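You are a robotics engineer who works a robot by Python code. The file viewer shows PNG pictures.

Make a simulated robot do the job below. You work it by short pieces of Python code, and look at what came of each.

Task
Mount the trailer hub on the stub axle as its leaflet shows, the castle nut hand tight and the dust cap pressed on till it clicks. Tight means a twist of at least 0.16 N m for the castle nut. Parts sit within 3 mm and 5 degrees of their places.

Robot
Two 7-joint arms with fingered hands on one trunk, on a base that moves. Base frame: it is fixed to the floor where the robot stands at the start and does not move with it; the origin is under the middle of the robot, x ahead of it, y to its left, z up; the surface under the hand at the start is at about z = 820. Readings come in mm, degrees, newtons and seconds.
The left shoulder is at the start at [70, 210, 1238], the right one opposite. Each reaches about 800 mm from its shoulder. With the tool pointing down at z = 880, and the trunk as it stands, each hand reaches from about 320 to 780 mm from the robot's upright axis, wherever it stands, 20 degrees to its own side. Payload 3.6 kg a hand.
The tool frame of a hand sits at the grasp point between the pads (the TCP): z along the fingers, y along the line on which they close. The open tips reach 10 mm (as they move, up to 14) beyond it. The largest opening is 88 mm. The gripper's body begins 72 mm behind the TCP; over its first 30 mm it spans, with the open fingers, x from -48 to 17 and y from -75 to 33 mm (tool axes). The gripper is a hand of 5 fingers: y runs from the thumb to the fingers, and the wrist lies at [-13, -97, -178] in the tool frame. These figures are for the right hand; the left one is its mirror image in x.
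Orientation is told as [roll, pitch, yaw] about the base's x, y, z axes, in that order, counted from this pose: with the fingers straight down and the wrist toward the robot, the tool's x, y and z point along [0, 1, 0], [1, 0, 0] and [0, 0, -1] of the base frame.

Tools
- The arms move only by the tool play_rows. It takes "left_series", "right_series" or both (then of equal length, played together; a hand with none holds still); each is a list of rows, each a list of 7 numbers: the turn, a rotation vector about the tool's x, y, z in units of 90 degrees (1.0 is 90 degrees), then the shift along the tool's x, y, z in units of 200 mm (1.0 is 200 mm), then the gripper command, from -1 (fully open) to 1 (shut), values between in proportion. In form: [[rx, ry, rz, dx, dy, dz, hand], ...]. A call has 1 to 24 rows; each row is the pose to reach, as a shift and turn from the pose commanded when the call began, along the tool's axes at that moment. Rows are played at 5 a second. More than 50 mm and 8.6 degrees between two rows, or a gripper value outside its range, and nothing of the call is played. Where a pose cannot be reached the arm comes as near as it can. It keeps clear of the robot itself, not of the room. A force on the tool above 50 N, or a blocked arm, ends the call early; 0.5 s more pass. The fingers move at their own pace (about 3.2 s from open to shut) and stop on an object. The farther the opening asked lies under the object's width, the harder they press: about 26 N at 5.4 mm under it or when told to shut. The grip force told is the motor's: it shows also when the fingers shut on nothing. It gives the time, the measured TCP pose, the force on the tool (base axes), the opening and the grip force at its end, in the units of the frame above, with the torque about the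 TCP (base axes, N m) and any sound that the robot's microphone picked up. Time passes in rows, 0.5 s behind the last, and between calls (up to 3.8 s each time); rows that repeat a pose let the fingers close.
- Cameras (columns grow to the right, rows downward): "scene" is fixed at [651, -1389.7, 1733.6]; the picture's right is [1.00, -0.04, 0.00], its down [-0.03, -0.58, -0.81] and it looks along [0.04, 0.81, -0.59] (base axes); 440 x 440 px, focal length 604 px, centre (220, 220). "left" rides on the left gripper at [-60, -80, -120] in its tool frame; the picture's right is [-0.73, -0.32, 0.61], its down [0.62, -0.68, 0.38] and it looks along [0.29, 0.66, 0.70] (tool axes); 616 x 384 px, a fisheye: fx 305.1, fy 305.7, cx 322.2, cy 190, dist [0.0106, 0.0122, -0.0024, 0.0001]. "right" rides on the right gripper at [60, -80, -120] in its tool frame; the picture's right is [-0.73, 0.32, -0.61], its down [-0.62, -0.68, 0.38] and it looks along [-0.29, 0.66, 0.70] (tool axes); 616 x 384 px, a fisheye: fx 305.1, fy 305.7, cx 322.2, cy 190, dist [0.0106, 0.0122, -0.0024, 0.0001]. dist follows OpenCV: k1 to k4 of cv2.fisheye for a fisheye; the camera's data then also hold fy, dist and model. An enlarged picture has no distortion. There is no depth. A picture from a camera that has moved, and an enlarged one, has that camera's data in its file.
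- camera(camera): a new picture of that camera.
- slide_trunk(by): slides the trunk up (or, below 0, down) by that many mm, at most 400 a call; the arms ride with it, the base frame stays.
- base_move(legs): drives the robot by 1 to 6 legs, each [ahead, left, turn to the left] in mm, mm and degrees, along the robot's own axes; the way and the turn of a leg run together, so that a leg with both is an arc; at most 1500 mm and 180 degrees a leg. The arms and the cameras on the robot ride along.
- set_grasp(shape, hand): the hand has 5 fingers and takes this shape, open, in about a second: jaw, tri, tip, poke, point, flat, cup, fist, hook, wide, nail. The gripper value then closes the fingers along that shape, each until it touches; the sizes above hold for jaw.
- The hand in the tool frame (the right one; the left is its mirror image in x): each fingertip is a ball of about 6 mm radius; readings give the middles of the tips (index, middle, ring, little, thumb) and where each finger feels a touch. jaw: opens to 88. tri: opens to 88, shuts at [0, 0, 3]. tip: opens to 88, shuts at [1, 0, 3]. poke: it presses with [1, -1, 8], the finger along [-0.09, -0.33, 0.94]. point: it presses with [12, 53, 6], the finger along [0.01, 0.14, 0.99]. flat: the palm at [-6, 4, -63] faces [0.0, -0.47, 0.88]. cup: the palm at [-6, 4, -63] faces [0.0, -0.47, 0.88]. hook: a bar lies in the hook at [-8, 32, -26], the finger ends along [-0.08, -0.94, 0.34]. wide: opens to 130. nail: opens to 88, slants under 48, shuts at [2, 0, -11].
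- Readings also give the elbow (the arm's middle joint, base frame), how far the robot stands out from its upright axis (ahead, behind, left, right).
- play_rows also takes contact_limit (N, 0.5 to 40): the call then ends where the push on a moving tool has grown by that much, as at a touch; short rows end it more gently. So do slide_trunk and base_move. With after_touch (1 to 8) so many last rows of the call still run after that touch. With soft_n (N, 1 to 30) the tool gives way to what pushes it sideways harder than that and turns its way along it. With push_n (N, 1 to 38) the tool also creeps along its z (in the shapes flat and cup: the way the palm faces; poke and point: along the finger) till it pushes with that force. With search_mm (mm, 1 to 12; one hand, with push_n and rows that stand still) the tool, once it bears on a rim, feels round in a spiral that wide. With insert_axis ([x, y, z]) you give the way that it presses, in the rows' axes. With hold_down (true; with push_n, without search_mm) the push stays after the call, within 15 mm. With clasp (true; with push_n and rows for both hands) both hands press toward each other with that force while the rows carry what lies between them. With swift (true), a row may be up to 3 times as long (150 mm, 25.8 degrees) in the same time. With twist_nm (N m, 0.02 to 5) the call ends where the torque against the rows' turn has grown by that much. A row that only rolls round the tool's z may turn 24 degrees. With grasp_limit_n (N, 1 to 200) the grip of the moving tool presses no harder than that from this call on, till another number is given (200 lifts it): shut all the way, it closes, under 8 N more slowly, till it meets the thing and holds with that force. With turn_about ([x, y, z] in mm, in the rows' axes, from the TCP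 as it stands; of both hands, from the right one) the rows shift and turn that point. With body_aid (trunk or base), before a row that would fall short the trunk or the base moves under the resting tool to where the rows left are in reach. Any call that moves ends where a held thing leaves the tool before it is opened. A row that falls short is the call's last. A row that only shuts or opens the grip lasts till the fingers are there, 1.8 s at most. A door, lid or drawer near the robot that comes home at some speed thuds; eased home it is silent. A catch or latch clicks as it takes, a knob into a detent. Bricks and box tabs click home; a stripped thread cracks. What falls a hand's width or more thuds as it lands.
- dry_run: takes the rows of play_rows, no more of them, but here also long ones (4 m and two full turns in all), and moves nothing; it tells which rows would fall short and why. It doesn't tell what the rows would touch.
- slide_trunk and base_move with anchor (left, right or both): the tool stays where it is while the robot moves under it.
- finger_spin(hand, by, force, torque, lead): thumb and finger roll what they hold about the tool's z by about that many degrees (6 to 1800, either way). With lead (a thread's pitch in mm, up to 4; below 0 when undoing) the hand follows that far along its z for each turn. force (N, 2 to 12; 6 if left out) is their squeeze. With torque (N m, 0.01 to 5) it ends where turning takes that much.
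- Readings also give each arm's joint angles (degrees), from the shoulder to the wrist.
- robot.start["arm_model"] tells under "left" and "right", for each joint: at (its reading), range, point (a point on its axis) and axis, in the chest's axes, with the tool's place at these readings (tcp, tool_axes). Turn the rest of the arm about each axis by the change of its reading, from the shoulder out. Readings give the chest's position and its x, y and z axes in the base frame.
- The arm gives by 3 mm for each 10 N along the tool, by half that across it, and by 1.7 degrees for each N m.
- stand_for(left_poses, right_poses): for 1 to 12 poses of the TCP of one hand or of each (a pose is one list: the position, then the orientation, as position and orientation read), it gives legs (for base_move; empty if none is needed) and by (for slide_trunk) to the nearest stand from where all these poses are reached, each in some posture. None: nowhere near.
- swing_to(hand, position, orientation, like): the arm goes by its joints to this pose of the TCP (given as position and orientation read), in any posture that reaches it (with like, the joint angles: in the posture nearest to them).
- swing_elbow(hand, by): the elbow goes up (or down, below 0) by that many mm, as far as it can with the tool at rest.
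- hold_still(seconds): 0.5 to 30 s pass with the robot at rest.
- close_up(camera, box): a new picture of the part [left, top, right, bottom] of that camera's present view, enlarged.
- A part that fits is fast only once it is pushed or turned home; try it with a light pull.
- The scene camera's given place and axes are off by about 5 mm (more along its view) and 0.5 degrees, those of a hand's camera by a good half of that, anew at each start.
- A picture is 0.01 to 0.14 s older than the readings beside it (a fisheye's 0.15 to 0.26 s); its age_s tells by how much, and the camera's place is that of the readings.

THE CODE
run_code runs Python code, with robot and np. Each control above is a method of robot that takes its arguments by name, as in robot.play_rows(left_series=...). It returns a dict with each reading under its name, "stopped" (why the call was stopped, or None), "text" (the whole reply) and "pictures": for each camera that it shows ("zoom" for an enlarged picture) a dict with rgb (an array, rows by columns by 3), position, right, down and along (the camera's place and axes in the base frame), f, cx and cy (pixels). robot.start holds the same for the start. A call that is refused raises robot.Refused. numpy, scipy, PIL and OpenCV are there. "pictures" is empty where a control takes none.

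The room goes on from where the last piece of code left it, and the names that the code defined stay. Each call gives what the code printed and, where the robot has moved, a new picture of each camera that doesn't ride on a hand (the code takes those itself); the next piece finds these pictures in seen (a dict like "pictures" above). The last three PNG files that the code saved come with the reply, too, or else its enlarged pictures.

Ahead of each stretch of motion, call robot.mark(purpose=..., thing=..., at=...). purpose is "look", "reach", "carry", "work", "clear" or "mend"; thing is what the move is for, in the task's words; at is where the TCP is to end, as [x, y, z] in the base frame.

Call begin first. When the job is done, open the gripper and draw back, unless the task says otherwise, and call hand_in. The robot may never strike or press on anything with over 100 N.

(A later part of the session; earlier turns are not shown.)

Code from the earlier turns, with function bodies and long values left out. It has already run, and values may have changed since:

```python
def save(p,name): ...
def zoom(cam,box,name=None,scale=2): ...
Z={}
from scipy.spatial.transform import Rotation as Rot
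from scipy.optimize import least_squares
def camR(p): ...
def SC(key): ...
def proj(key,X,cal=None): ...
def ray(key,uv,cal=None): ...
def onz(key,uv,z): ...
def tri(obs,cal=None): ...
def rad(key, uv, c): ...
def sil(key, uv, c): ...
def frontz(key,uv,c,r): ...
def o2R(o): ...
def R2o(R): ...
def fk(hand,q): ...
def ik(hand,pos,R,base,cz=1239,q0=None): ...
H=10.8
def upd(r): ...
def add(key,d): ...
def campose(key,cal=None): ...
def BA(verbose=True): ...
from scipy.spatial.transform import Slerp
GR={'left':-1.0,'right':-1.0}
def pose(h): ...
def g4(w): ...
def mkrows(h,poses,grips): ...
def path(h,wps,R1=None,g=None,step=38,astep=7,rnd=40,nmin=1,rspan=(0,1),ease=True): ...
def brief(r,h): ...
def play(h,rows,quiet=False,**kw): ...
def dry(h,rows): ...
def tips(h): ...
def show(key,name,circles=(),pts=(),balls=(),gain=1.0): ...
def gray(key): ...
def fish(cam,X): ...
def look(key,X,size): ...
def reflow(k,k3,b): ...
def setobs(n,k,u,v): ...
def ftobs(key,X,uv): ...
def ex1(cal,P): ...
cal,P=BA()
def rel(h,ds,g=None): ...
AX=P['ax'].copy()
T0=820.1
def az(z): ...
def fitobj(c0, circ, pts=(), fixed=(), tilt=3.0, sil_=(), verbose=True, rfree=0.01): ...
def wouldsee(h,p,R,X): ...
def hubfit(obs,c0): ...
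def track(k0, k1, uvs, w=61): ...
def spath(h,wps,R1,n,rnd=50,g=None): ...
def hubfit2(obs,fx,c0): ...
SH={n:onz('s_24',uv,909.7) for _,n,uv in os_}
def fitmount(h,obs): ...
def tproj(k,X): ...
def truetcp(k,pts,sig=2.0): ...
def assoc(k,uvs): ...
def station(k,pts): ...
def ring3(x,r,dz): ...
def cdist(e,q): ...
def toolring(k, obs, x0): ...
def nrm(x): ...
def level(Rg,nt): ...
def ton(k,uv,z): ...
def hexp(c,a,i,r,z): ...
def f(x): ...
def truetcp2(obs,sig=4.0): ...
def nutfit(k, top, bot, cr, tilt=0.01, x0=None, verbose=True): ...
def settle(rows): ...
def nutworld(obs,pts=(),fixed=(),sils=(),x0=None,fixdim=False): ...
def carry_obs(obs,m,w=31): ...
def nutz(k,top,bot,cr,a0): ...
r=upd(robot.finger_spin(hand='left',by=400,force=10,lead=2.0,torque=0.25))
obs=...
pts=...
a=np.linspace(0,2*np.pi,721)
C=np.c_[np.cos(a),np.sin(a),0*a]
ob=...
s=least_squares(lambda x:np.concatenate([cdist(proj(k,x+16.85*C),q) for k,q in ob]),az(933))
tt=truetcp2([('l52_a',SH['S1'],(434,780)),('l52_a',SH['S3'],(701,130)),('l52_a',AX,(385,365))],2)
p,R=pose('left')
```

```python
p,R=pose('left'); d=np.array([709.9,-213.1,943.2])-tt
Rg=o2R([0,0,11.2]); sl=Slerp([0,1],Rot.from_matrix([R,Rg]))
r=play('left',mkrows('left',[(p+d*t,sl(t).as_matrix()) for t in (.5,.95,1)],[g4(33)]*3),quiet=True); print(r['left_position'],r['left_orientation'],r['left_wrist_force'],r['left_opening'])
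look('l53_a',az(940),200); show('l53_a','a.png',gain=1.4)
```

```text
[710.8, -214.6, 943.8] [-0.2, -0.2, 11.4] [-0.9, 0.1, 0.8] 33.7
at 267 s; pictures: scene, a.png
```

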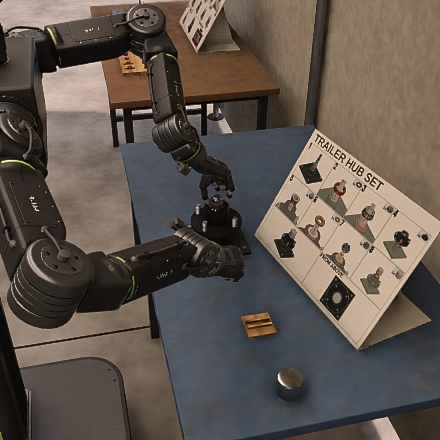

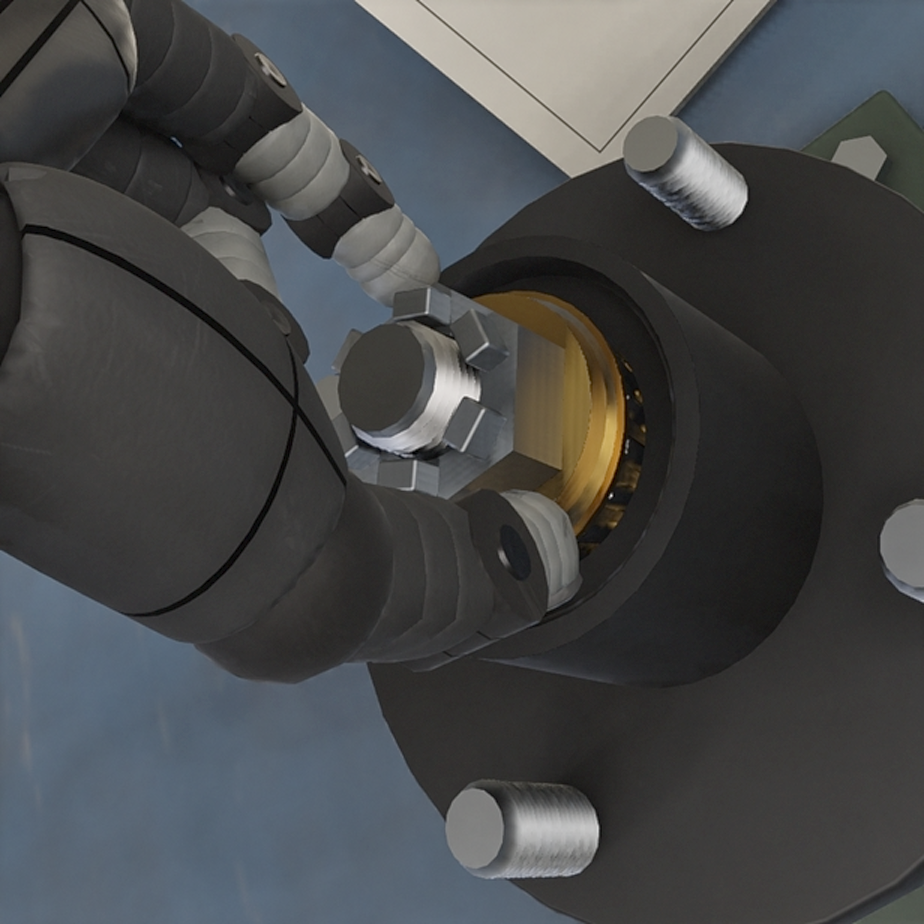

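```python
tt=truetcp2([('l53_a',SH['S1'],(475,828)),('l53_a',SH['S3'],(652,143)),('l53_a',AX,(381,378))],2); p,R=pose('left'); at=R.T@(az(tt[2])-tt); print(tt,at)
r=play('left',rel('left',[[0,0,0]]*4,g=g4(12)),grasp_limit_n=26)
def twist(h,angs,dz=0):
    return [[0,0,a/90,0,0,dz*a/360/200,GR[h]] for a in angs]
r=play('left',twist('left',np.arange(1,13)*2.5,2),twist_nm=0.25,turn_about=[float(at[0]),float(at[1]),0])
look('s_54',az(955),74); show('s_54','b.png',gain=1.4)
look('l54_a',az(940),200); show('l54_a','a.png',gain=1.4)
```

```text
true-read [-0.27  0.47 -0.22  0.26  0.08  0.17] res [-0.6  0.9 -1.5  0.2  1.6 -1. ]
[ 710.52667144 -214.12590583  943.57661787] [ 1.08104584 -0.84190865 -0.00671242]
clock: 268.5
left_position: [710.4, -214.5, 943.4]
left_orientation: [-0.2, -0.2, 11.4]
left_wrist_force: [-1.6, 0.4, -0.5]
left_mean force: [-0.53, -0.12, 0.19]
left_wrist_torque: [-0.03, 0.02, 0.04]
left_opening: 18.1
left_gripper_force: 25.5
left_shape: tip
left_fingertips: [[-0.3, 15.8, 2.9], [6.4, -3.7, -46.4], [20.8, -5.9, -50.8], [29.2, -7.4, -56.0], [-0.5, -17.3, 2.3]]
left_touch: [[-0.2, 12.9, 2.4], -, -, -, [-1.3, -14.6, 2.0]]
left_joint angles: [97.2, 14.6, -119.3, 109.2, 47.6, -69.8, 110.9]
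left_elbow: [546.6, 30.4, 1260.1]
left joints allow a turn about the tool's z of: [60.0, -90.0]
chest position: [233.6, -300.9, 1236.9]
clock: 270.9
left_position: [709.5, -212.4, 944.2]
left_orientation: [0.1, 0.0, -4.5]
left_wrist_force: [-0.6, 1.5, 1.0]
left_wrist_torque: [0.07, -0.03, 0.26]
left_opening: 18.1
left_gripper_force: 26.3
left_shape: tip
left_fingertips: [[-0.3, 15.8, 2.9], [7.9, -2.0, -49.5], [20.9, -4.3, -54.9], [31.5, -5.6, -58.8], [-5.0, -16.2, 2.4]]
left_touch: [[0.2, 13.2, 3.2], -, -, -, [-3.8, -13.1, 2.5]]
left_joint angles: [98.8, 18.4, -121.8, 110.9, 43.9, -58.0, 98.3]
left_elbow: [538.8, 52.1, 1265.8]
left joints allow a turn about the tool's z of: [50.0, -110.0]
chest position: [235.2, -299.8, 1237.4]
stopped in row 8 (left hand): the torque grew by the amount asked; the commanded pose is now the measured one
at 271 s; pictures: scene, b.png, a.png
```

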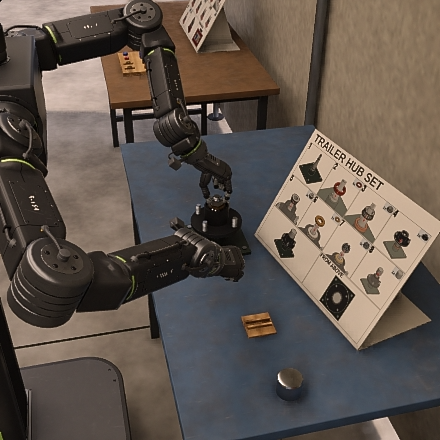

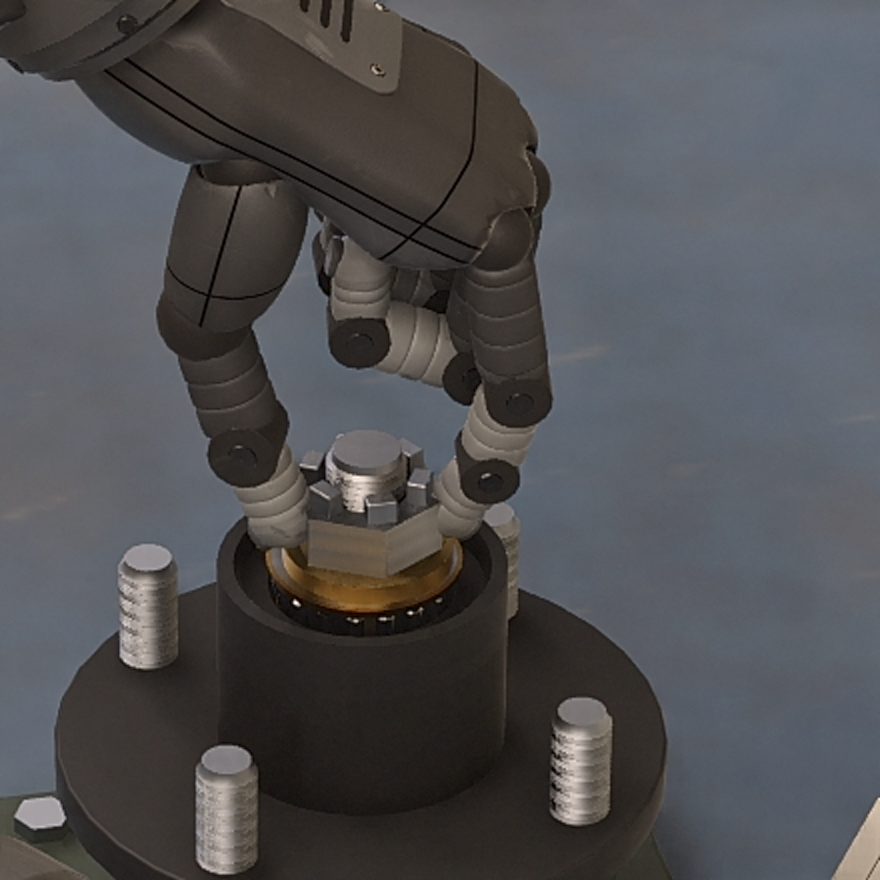

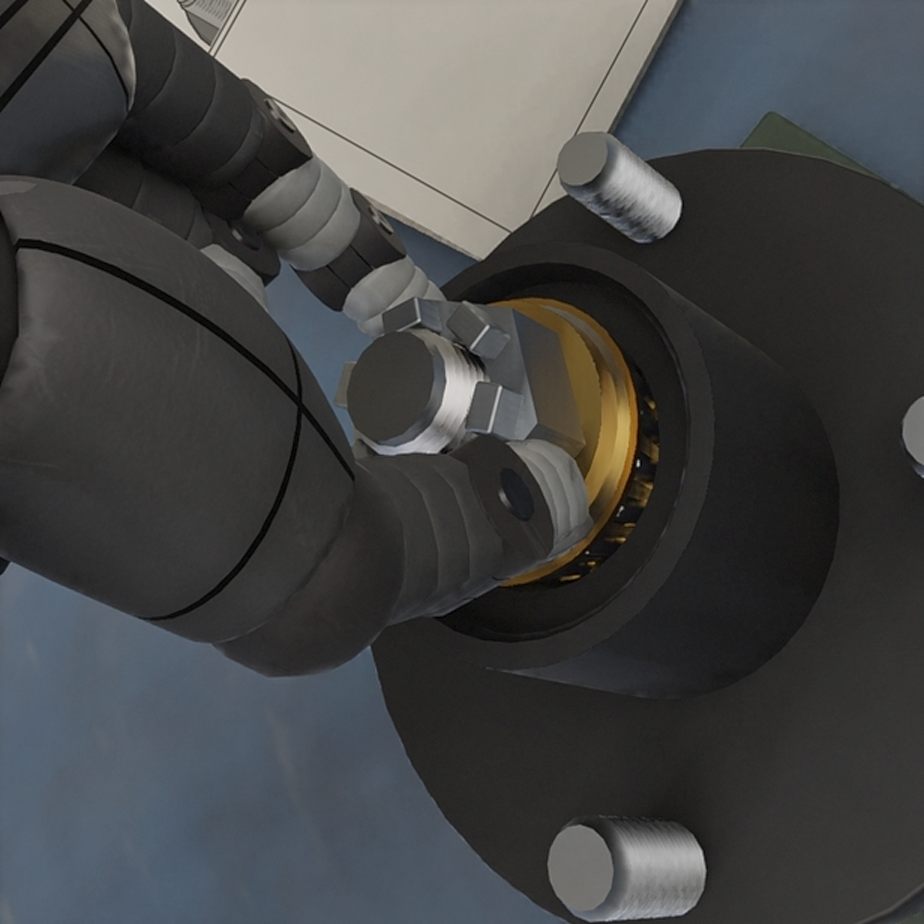

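```python
robot.mark(purpose='clear',thing='castle nut',at=[660,-50,990])
r=play('left',rel('left',[[0,0,0]]*4,g=g4(42)),quiet=True); print(r['left_opening'],r['left_wrist_force'],r['left_wrist_torque'],r['stopped'])
p,R=pose('left'); Rl=o2R([-12,0,-4]); pl_=np.array([660,-50,990.]); print(wouldsee('left',pl_,Rl,az(1000)),wouldsee('left',pl_,Rl,az(926)))
r=play('left',path('left',[p+[0,0,55],pl_],Rl,rnd=30,rspan=(.25,1)),quiet=True); print(r['left_position'],r['left_joint angles'],r['stopped'])
look('s_55',az(955),74); show('s_55','c.png',gain=1.4)
robot.mark(purpose='reach',thing='dust cap',at=[826,-670,848])
r=upd(robot.set_grasp(shape='tri',hand='right')); GR['right']=-1.
Rc=o2R([0,0,H])
rows=settle(path('right',[[820,-660,935],[826.5,-670.2,885]],Rc,g=g4(72),rnd=40,rspan=(0,.9)))
dry('right',rows)
r=play('right',rows)
c=P['cap']; cs=[(c,22.4),(np.r_[c[:2],T0],23.8)]
look('r55_a',c+[0,0,0],210); show('r55_a','a.png',circles=cs,gain=1.3)
look('s_55b',c+[0,0,10],74); show('s_55b','b.png',circles=cs,balls=[(t,6) for t in tips('right')[[0,1,4]]],gain=1.3)
```

```text
41.6 [-0.8, -0.3, 0.7] [0.0, 0.02, -0.02] None
[492.  38.] [498. 112.]
[659.0, -49.8, 989.7] [104.7, 61.2, -123.0, 125.9, 51.8, -40.6, 72.2] None
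12 every row is in reach
right fingertips at the last pose, as now bent (base frame): [[873.0, -654.0, 883.0], [874.0, -669.0, 881.0], [824.0, -692.0, 932.0], [826.0, -702.0, 938.0], [777.0, -680.0, 884.0]]
clock: 278.6
right_position: [826.4, -670.8, 885.4]
right_orientation: [0.1, -0.2, 10.6]
right_wrist_force: [-0.1, -0.7, 0.1]
right_wrist_torque: [0.03, 0.02, 0.0]
right_opening: 70.9
right_gripper_force: 0.0
right_shape: tri
right_fingertips: [[6.6, 41.8, 3.3], [-7.4, 40.7, 3.2], [-21.1, -6.4, -46.3], [-30.9, -7.1, -51.9], [0.1, -42.8, 2.3]]
right_joint angles: [46.9, 77.6, -70.4, 86.6, 71.2, -30.6, 17.2]
right_elbow: [469.5, -765.1, 1181.3]
right joints allow a turn about the tool's z of: [70.0, 0.0]
chest position: [234.5, -299.4, 1238.3]
at 279 s; pictures: scene, c.png, a.png, b.png
```

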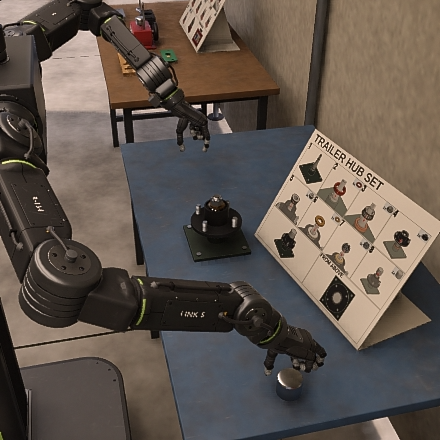

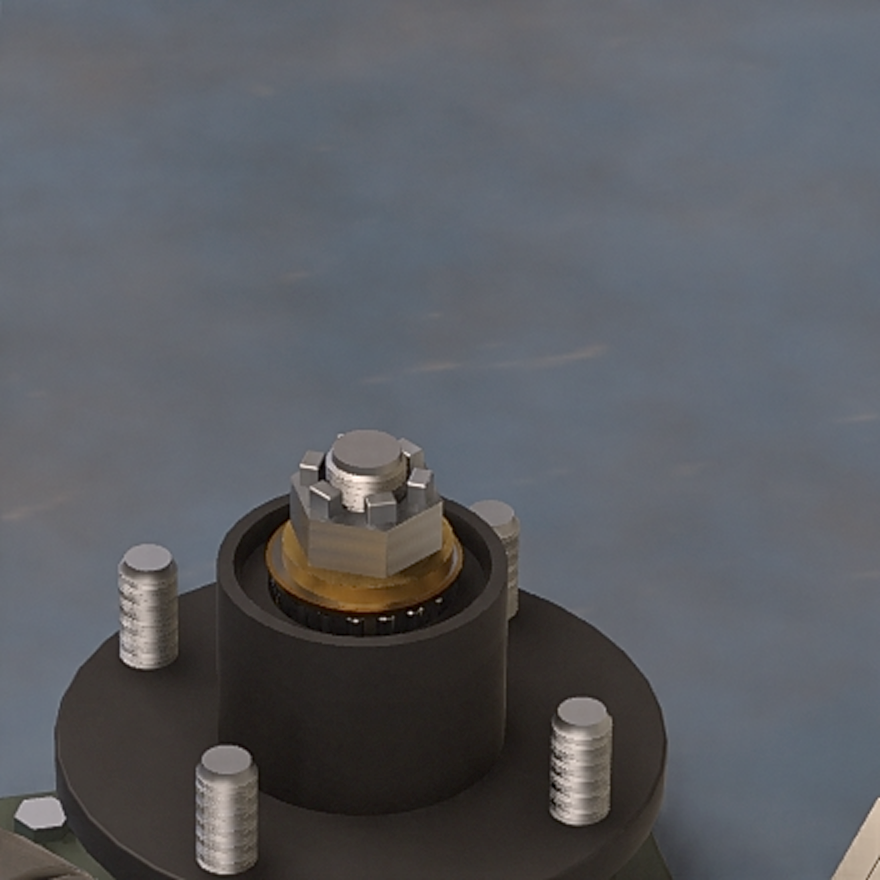

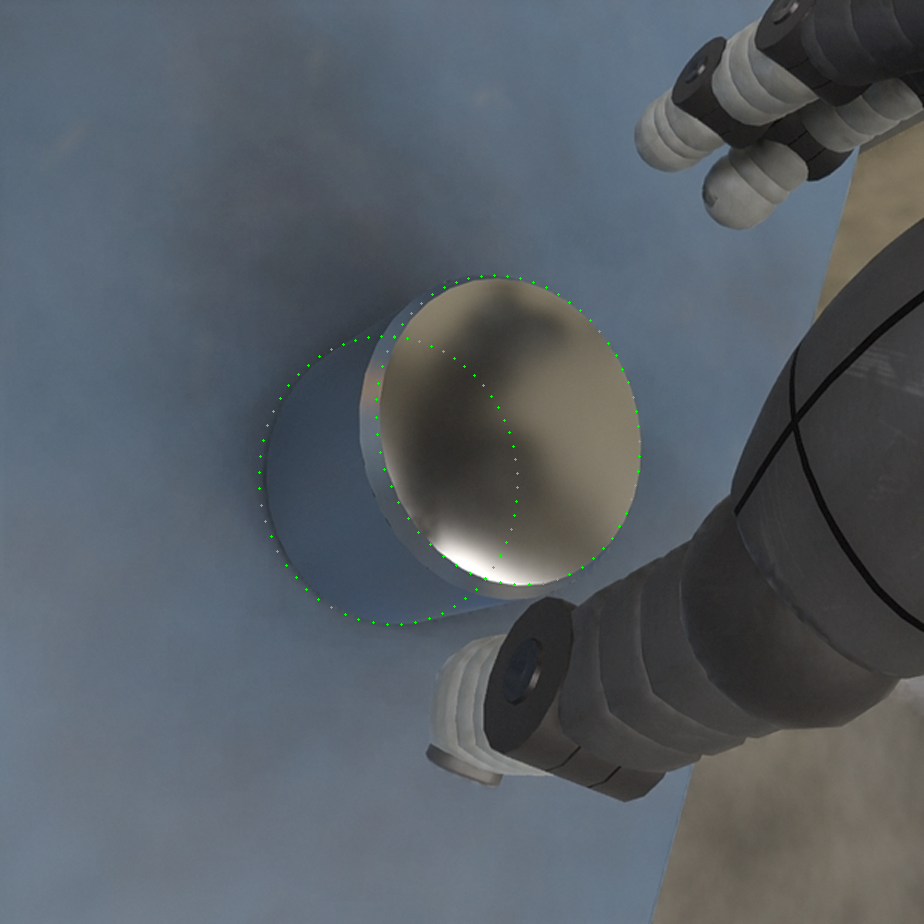

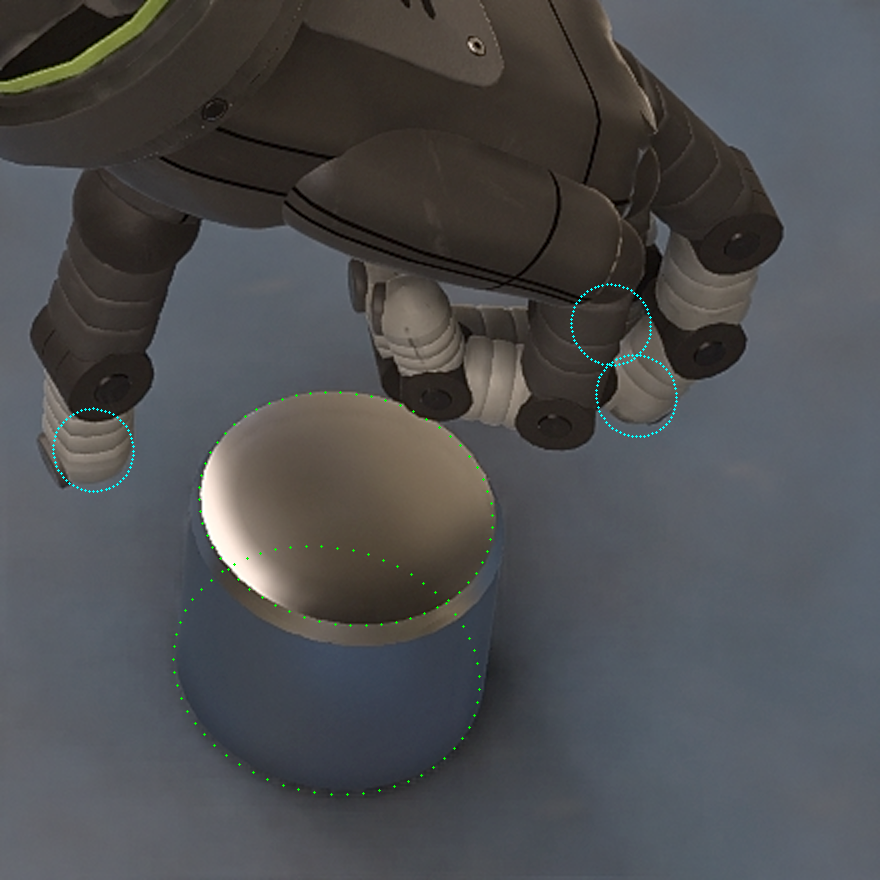

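```python
def capfit(k,q,x0=(0,0,27),tilt=0.01):
    def f(x): return np.r_[cdist(tproj(k,x[:3]+Rot.from_rotvec(np.radians([x[3],x[4],0])).apply(22.3*C)),q),x[3:]/tilt]
    s=least_squares(f,np.r_[x0,0,0]); print(s.x.round(2),np.abs(s.fun).max().round(1)); return s.x
x=capfit('r55_a',[(497,278),(560,298),(615,357),(640,440),(625,520),(580,570),(520,585),(450,560),(400,500),(380,410),(395,345),(440,294)])
p,R=pose('right'); d=R@np.array([np.clip(x[0],-1.5,1.5)*.7,np.clip(x[1]+1.2,-1.5,1.5)*.7,39.0]); print(d)
r=play('right',rel('right',[d*t for t in (.15,.45,.75,.93,1)],g=g4(64)),quiet=True); print(r['right_position'],r['right_wrist_force'])
r=play('right',rel('right',[[0,0,0]]*5,g=g4(26)),grasp_limit_n=200)
look('r56_a',c+[0,0,-10],210); show('r56_a','a.png',gain=1.3)
look('s_56',c+[0,0,0],74); show('s_56','b.png',circles=cs,gain=1.3)
```

```text
[-0.45  0.36 27.64  0.    0.  ] 1.1
[ 1.21098649e+00 -2.27816519e-02 -3.89965845e+01]
[827.7, -671.2, 846.1] [-0.1, 0.4, 0.5]
clock: 282.0
right_position: [827.7, -671.3, 846.0]
right_orientation: [0.1, -0.1, 10.6]
right_wrist_force: [0.4, 0.5, -0.4]
right_mean force: [0.02, 0.31, -0.15]
right_wrist_torque: [0.0, 0.01, -0.01]
right_opening: 34.4
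right_gripper_force: 25.6
right_shape: tri
right_fingertips: [[7.8, 26.8, 3.4], [-6.7, 25.6, 3.0], [-20.9, -5.5, -53.0], [-31.4, -5.6, -58.0], [0.5, -25.6, 3.0]]
right_touch: [[6.8, 24.3, 2.9], [-6.0, 23.1, 3.5], -, -, [0.2, -22.6, 3.2]]
right_joint angles: [43.9, 73.5, -71.4, 80.9, 70.6, -26.0, 16.1]
right_elbow: [477.7, -754.7, 1161.1]
right joints allow a turn about the tool's z of: [0.0, 0.0]
chest position: [234.5, -299.4, 1238.3]
at 282 s; pictures: scene, a.png, b.png
```

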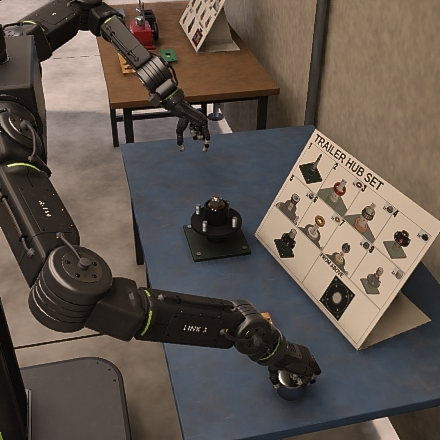

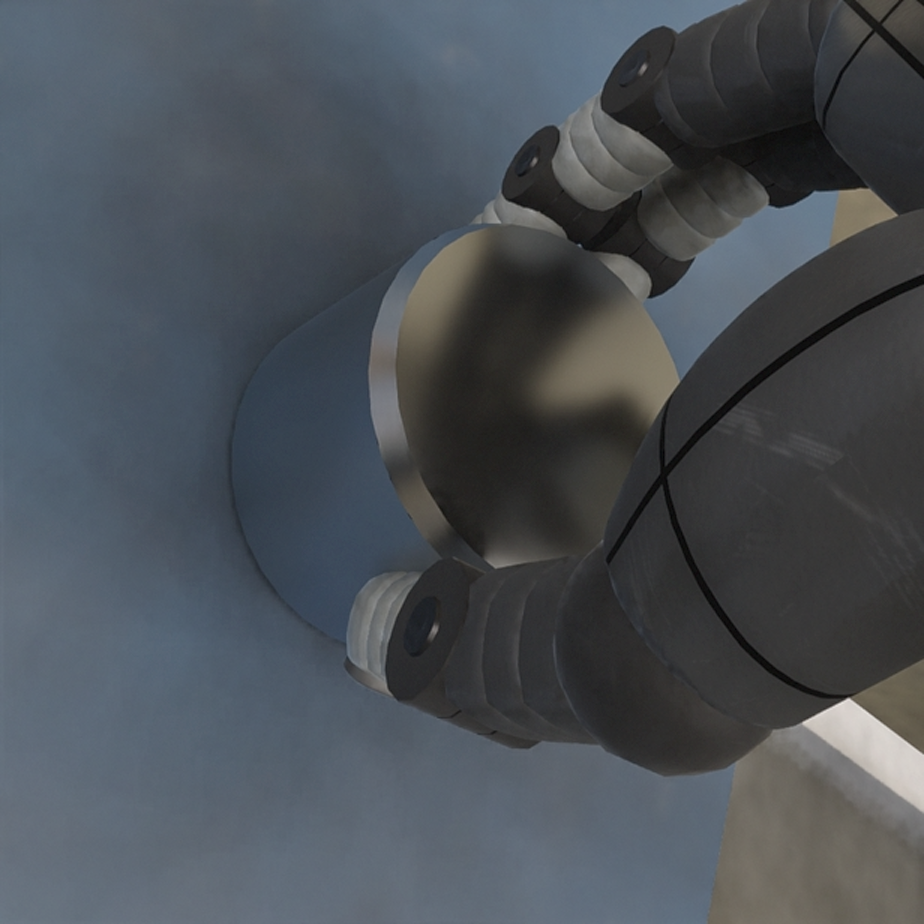

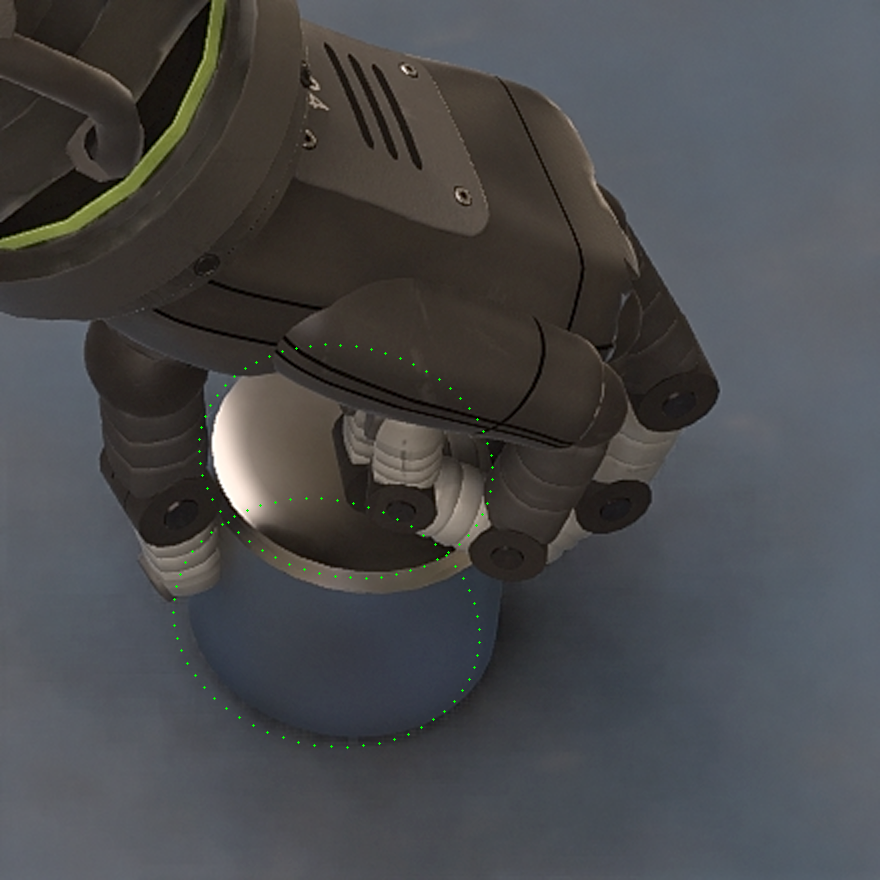

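```python
x=capfit('r56_a',[(500,224),(560,236),(620,282),(660,335),(679,378),(450,241),(412,290),(397,360),(408,450),(440,515),(490,565)],x0=(0,0,-12),tilt=3)
robot.mark(purpose='carry',thing='dust cap',at=[709,-213,948])
p,R=pose('right'); Rc2=o2R([0,0,H+12]); tg=az(989)-Rc2@np.r_[x[:2],0]
rows=settle(path('right',[p+[0,0,75],[730,-330,1018],tg+[0,0,27],tg],Rc2,rnd=55,step=36,rspan=(.1,.9)))
dry('right',rows)
r=play('right',rows)
c=az(1000.5); cs=[(c,22.3),(c-[0,0,38],23.8)]
look('r57_a',az(965),230); show('r57_a','a.png',gain=1.4)
look('s_57',az(965),74); show('s_57','b.png',circles=cs,gain=1.4)
look('l57_a',az(960),140); show('l57_a','c.png',gain=1.4)
```

```text
[  1.31  -0.1  -13.83   0.15   0.21] 1.7
20 every row is in reach
right fingertips at the last pose, as now bent (base frame): [[730.0, -196.0, 985.0], [735.0, -210.0, 985.0], [711.0, -235.0, 1041.0], [715.0, -245.0, 1046.0], [684.0, -224.0, 985.0]]
clock: 287.2
right_position: [707.7, -215.0, 987.8]
right_orientation: [-0.1, 0.2, 23.0]
right_wrist_force: [-0.1, 0.5, -0.6]
right_wrist_torque: [0.02, 0.03, -0.01]
right_opening: 34.6
right_gripper_force: 25.9
right_shape: tri
right_fingertips: [[7.8, 26.8, 3.4], [-7.4, 26.3, 3.0], [-20.7, -4.1, -54.9], [-31.1, -4.4, -59.9], [0.5, -25.8, 1.5]]
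right_touch: [[5.7, 23.6, 3.2], [-6.2, 23.7, 3.1], -, -, [-0.5, -22.6, 1.8]]
right_joint angles: [94.5, 26.0, -108.2, 115.7, 47.8, -69.7, 90.3]
right_elbow: [643.8, -543.1, 1252.1]
right joints allow a turn about the tool's z of: [100.0, -50.0]
chest position: [234.1, -297.5, 1236.0]
at 287 s; pictures: scene, a.png, b.png, c.png
```

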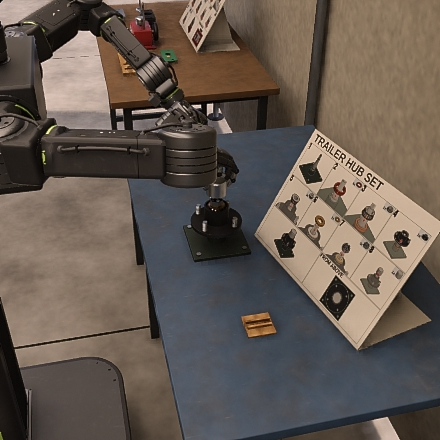

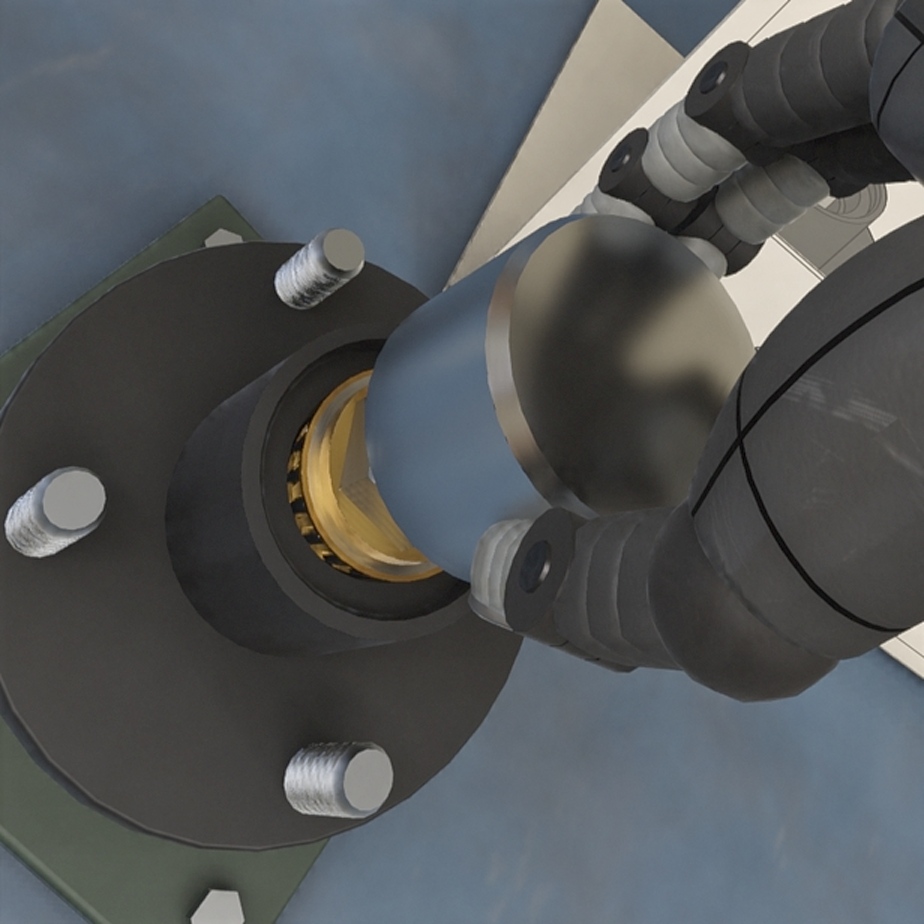

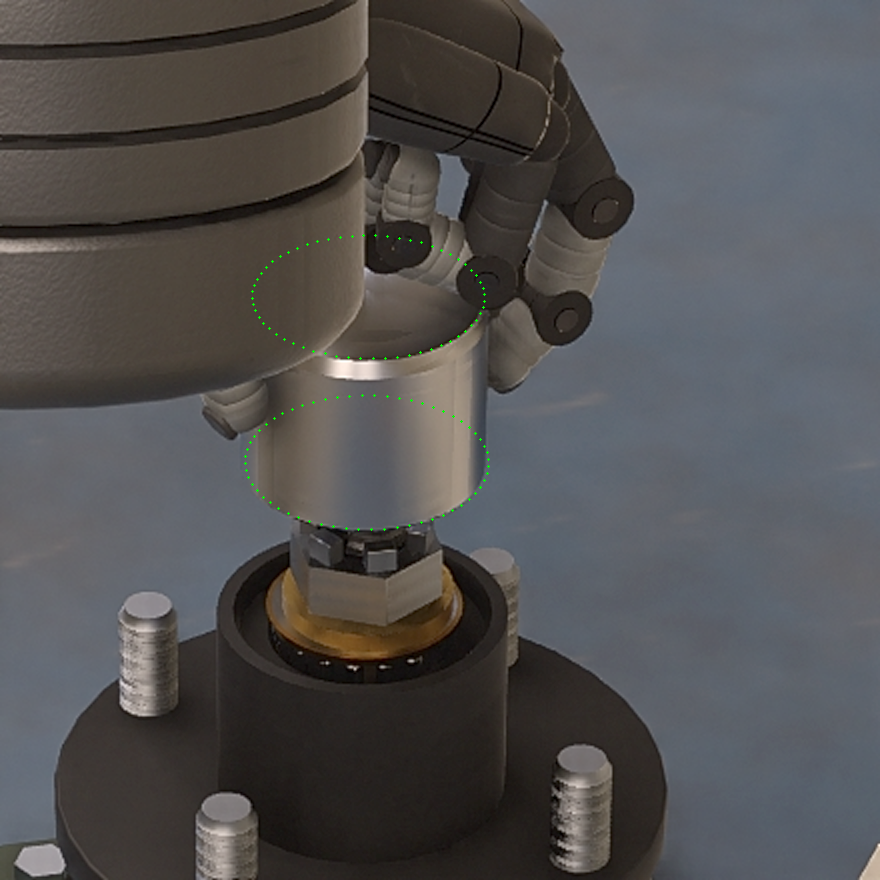

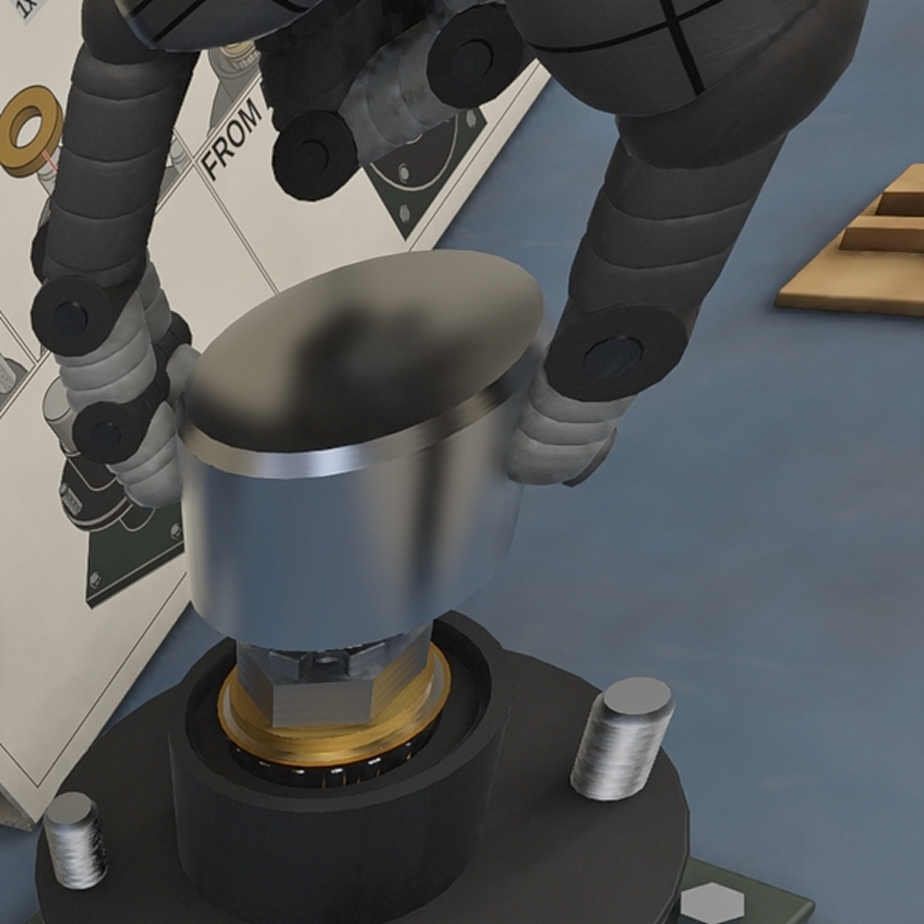

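```python
circ=[('r57_a',22.3,0,[(600,214),(655,225),(710,266),(742,315),(754,348),(556,230),(523,272),(509,335),(520,415),(550,475),(595,513)]),
('r57_a',23.8,-38,[(385,340),(366,400),(372,470),(400,530),(440,570)]),
('l57_a',22.3,0,[(440,250),(510,264),(544,305),(520,360),(440,417),(300,451),(220,442),(185,400),(215,338),(290,287),(360,261)]),
('l57_a',23.8,-38,[(200,615),(240,641),(305,650),(380,641),(450,608),(500,567)]),
('s_57',23.8,-38,[(365,530),(300,519),(435,517),(258,492),(476,492)]),('s_57',22.3,0,[(365,360),(420,353),(465,331)])]
pts=assoc('r57_a',[(74,499),(368,780),(344,250)])+assoc('l57_a',[(638,696),(69,808),(712,903)])
c=fitobj(az(1000.5),circ,pts=pts,rfree=.2); HT=(SH['S1']+SH['S3'])/2; print(HT-AX)
d=np.clip((HT-c)[:2],-2.5,2.5); dz=c[2]-38-928.8; print(d,dz)
r=play('right',rel('right',[[d[0],d[1],-dz*t] for t in (.12,.3,.5,.7,.85,.95,.99,1)]),contact_limit=4)
c=az(966.8); cs=[(c,22.3),(c-[0,0,38],23.8)]
look('r58_a',az(945),230); show('r58_a','a.png',gain=1.5)
look('s_58',az(945),74); show('s_58','b.png',gain=1.5)
look('l58_a',az(940),140); show('l58_a','c.png',gain=1.5)
```

```text
r57_a S1 [-8. -4.]; r57_a S2 [-7. -2.]; r57_a S4 [-3. -5.]; 
l57_a S2 [-12.   1.]; l57_a S4 [-10.  -1.]; l57_a B4 [-5. -2.]; 
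centre [ 709.07 -212.2   999.62] off axle [-0.42  1.03] sd [0.19 0.23 0.19 0.23 0.24] tilt [-0.5 -0.4] rms 0.84 {(22.3, 0): np.float64(0.17), (23.8, -38): np.float64(-0.18)}
#l57 true-read [0.  2.9 1.2] [-0.24 -0.09  0.  ]
#r57 true-read [-0.7  1.3  1.5] [-0.02  0.23 -0.12]
[ -0.58294846   0.9164056  -44.19129213]
[-0.16333571 -0.11410678] 32.81655753369341
clock: 289.4
right_position: [708.8, -212.7, 953.6]
right_orientation: [-0.2, 0.2, 23.0]
right_wrist_force: [0.0, -0.6, -0.7]
right_wrist_torque: [-0.01, -0.03, 0.01]
right_opening: 34.5
right_gripper_force: 26.0
right_shape: tri
right_fingertips: [[7.8, 26.8, 3.4], [-6.6, 25.9, 3.1], [-20.7, -4.1, -54.9], [-31.1, -4.4, -59.9], [1.2, -26.6, 2.0]]
right_touch: [[7.4, 23.7, 3.0], [-5.8, 22.7, 2.3], -, -, [1.6, -23.1, 2.2]]
right_joint angles: [90.3, 25.1, -109.9, 113.7, 42.8, -68.5, 91.7]
right_elbow: [647.0, -540.4, 1228.1]
right joints allow a turn about the tool's z of: [110.0, -50.0]
chest position: [234.2, -297.3, 1236.0]
at 289 s; pictures: scene, a.png, b.png, c.png
```

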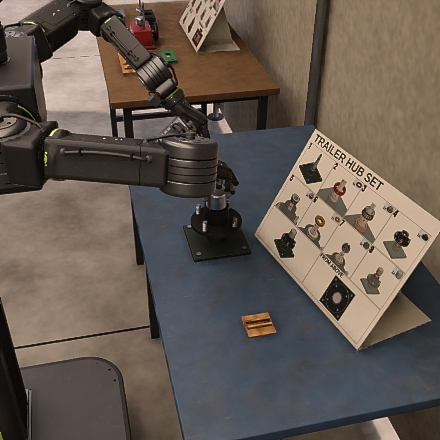

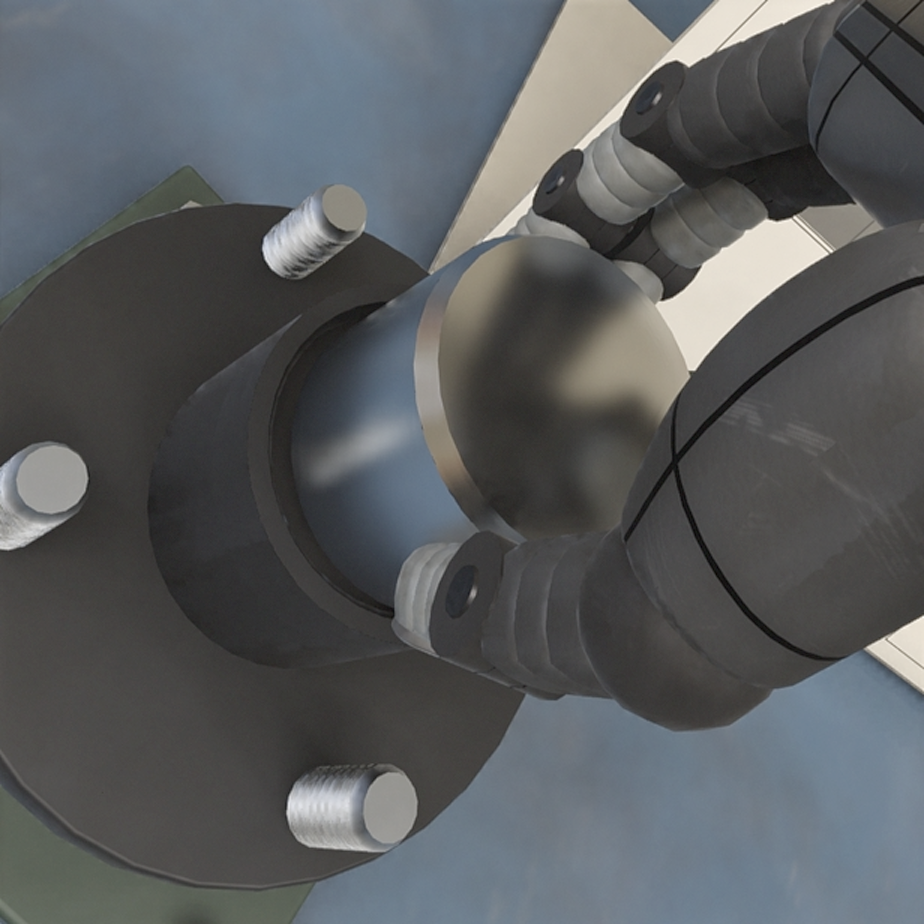

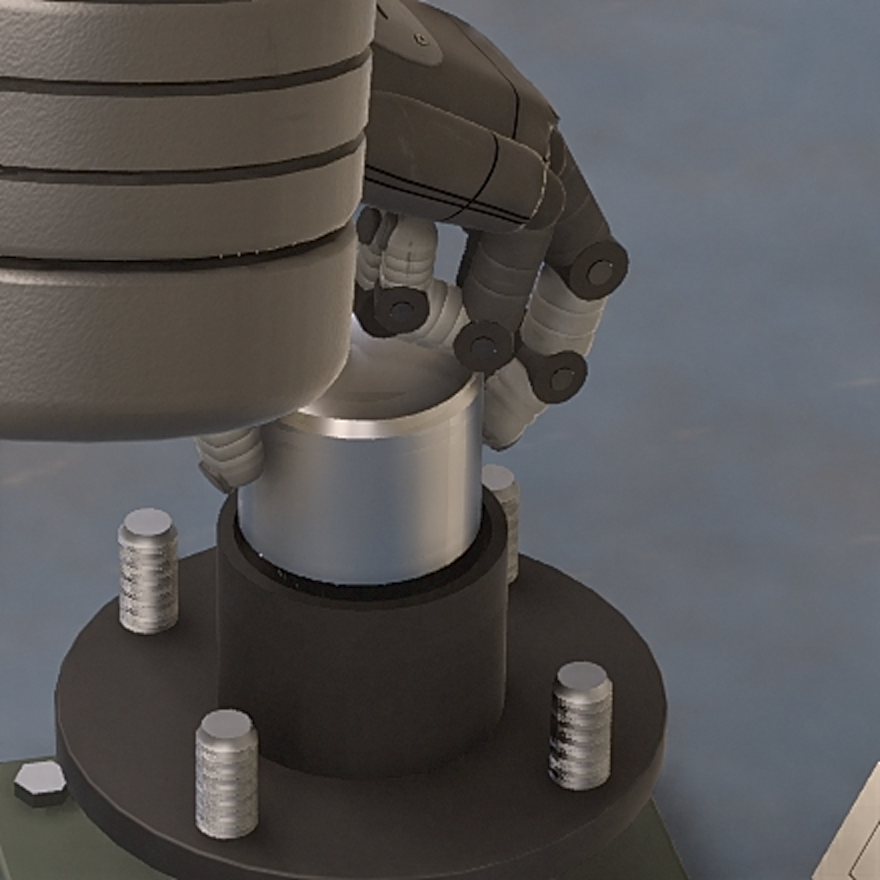

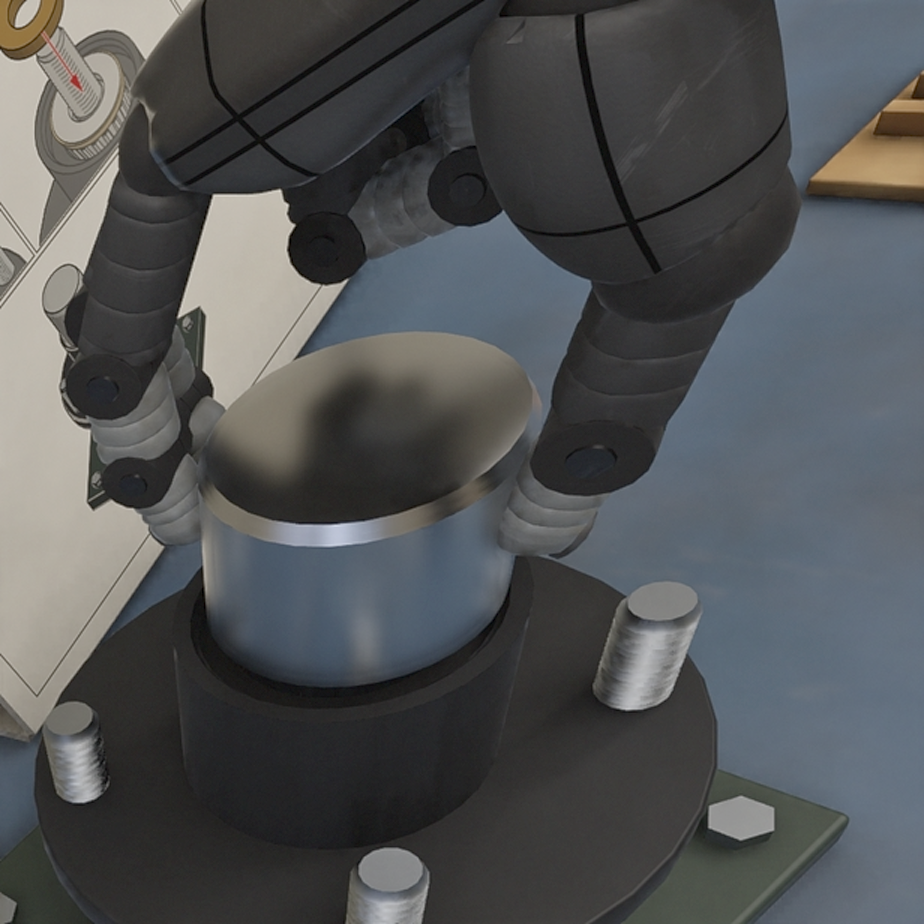

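```python
r=play('right',rel('right',[[.5,-.1,-z] for z in (.5,1.7,3,4.3,5.6,6.9,8.2,9.5,10.5)]),contact_limit=7)
look('r59_a',az(945),230); show('r59_a','a.png',gain=1.5)
look('s_59',az(945),74); show('s_59','b.png',gain=1.5)
look('l59_a',az(940),140); show('l59_a','c.png',gain=1.5)
```

```text
clock: 291.9
right_position: [707.2, -214.4, 947.9]
right_orientation: [-0.1, 0.2, 23.0]
right_wrist_force: [-0.5, -0.2, 0.2]
right_wrist_torque: [0.0, -0.02, -0.01]
right_opening: 34.5
right_gripper_force: 26.3
right_shape: tri
right_fingertips: [[7.8, 26.8, 3.4], [-6.6, 25.9, 3.1], [-20.7, -4.1, -54.9], [-31.1, -4.4, -59.9], [1.2, -26.6, 2.0]]
right_touch: [[5.6, 23.9, 3.0], [-6.7, 23.4, 3.9], -, -, [1.4, -23.3, 2.1]]
right_joint angles: [89.3, 24.9, -110.7, 112.9, 41.4, -67.8, 92.2]
right_elbow: [645.2, -538.5, 1225.8]
right joints allow a turn about the tool's z of: [110.0, -50.0]
chest position: [234.5, -298.5, 1242.1]
stopped in row 9 (right hand): the force on the tool changed by as much as was asked; the commanded pose now lies on the row's line, as far along as the tool got
at 292 s; pictures: scene, a.png, b.png, c.png
```

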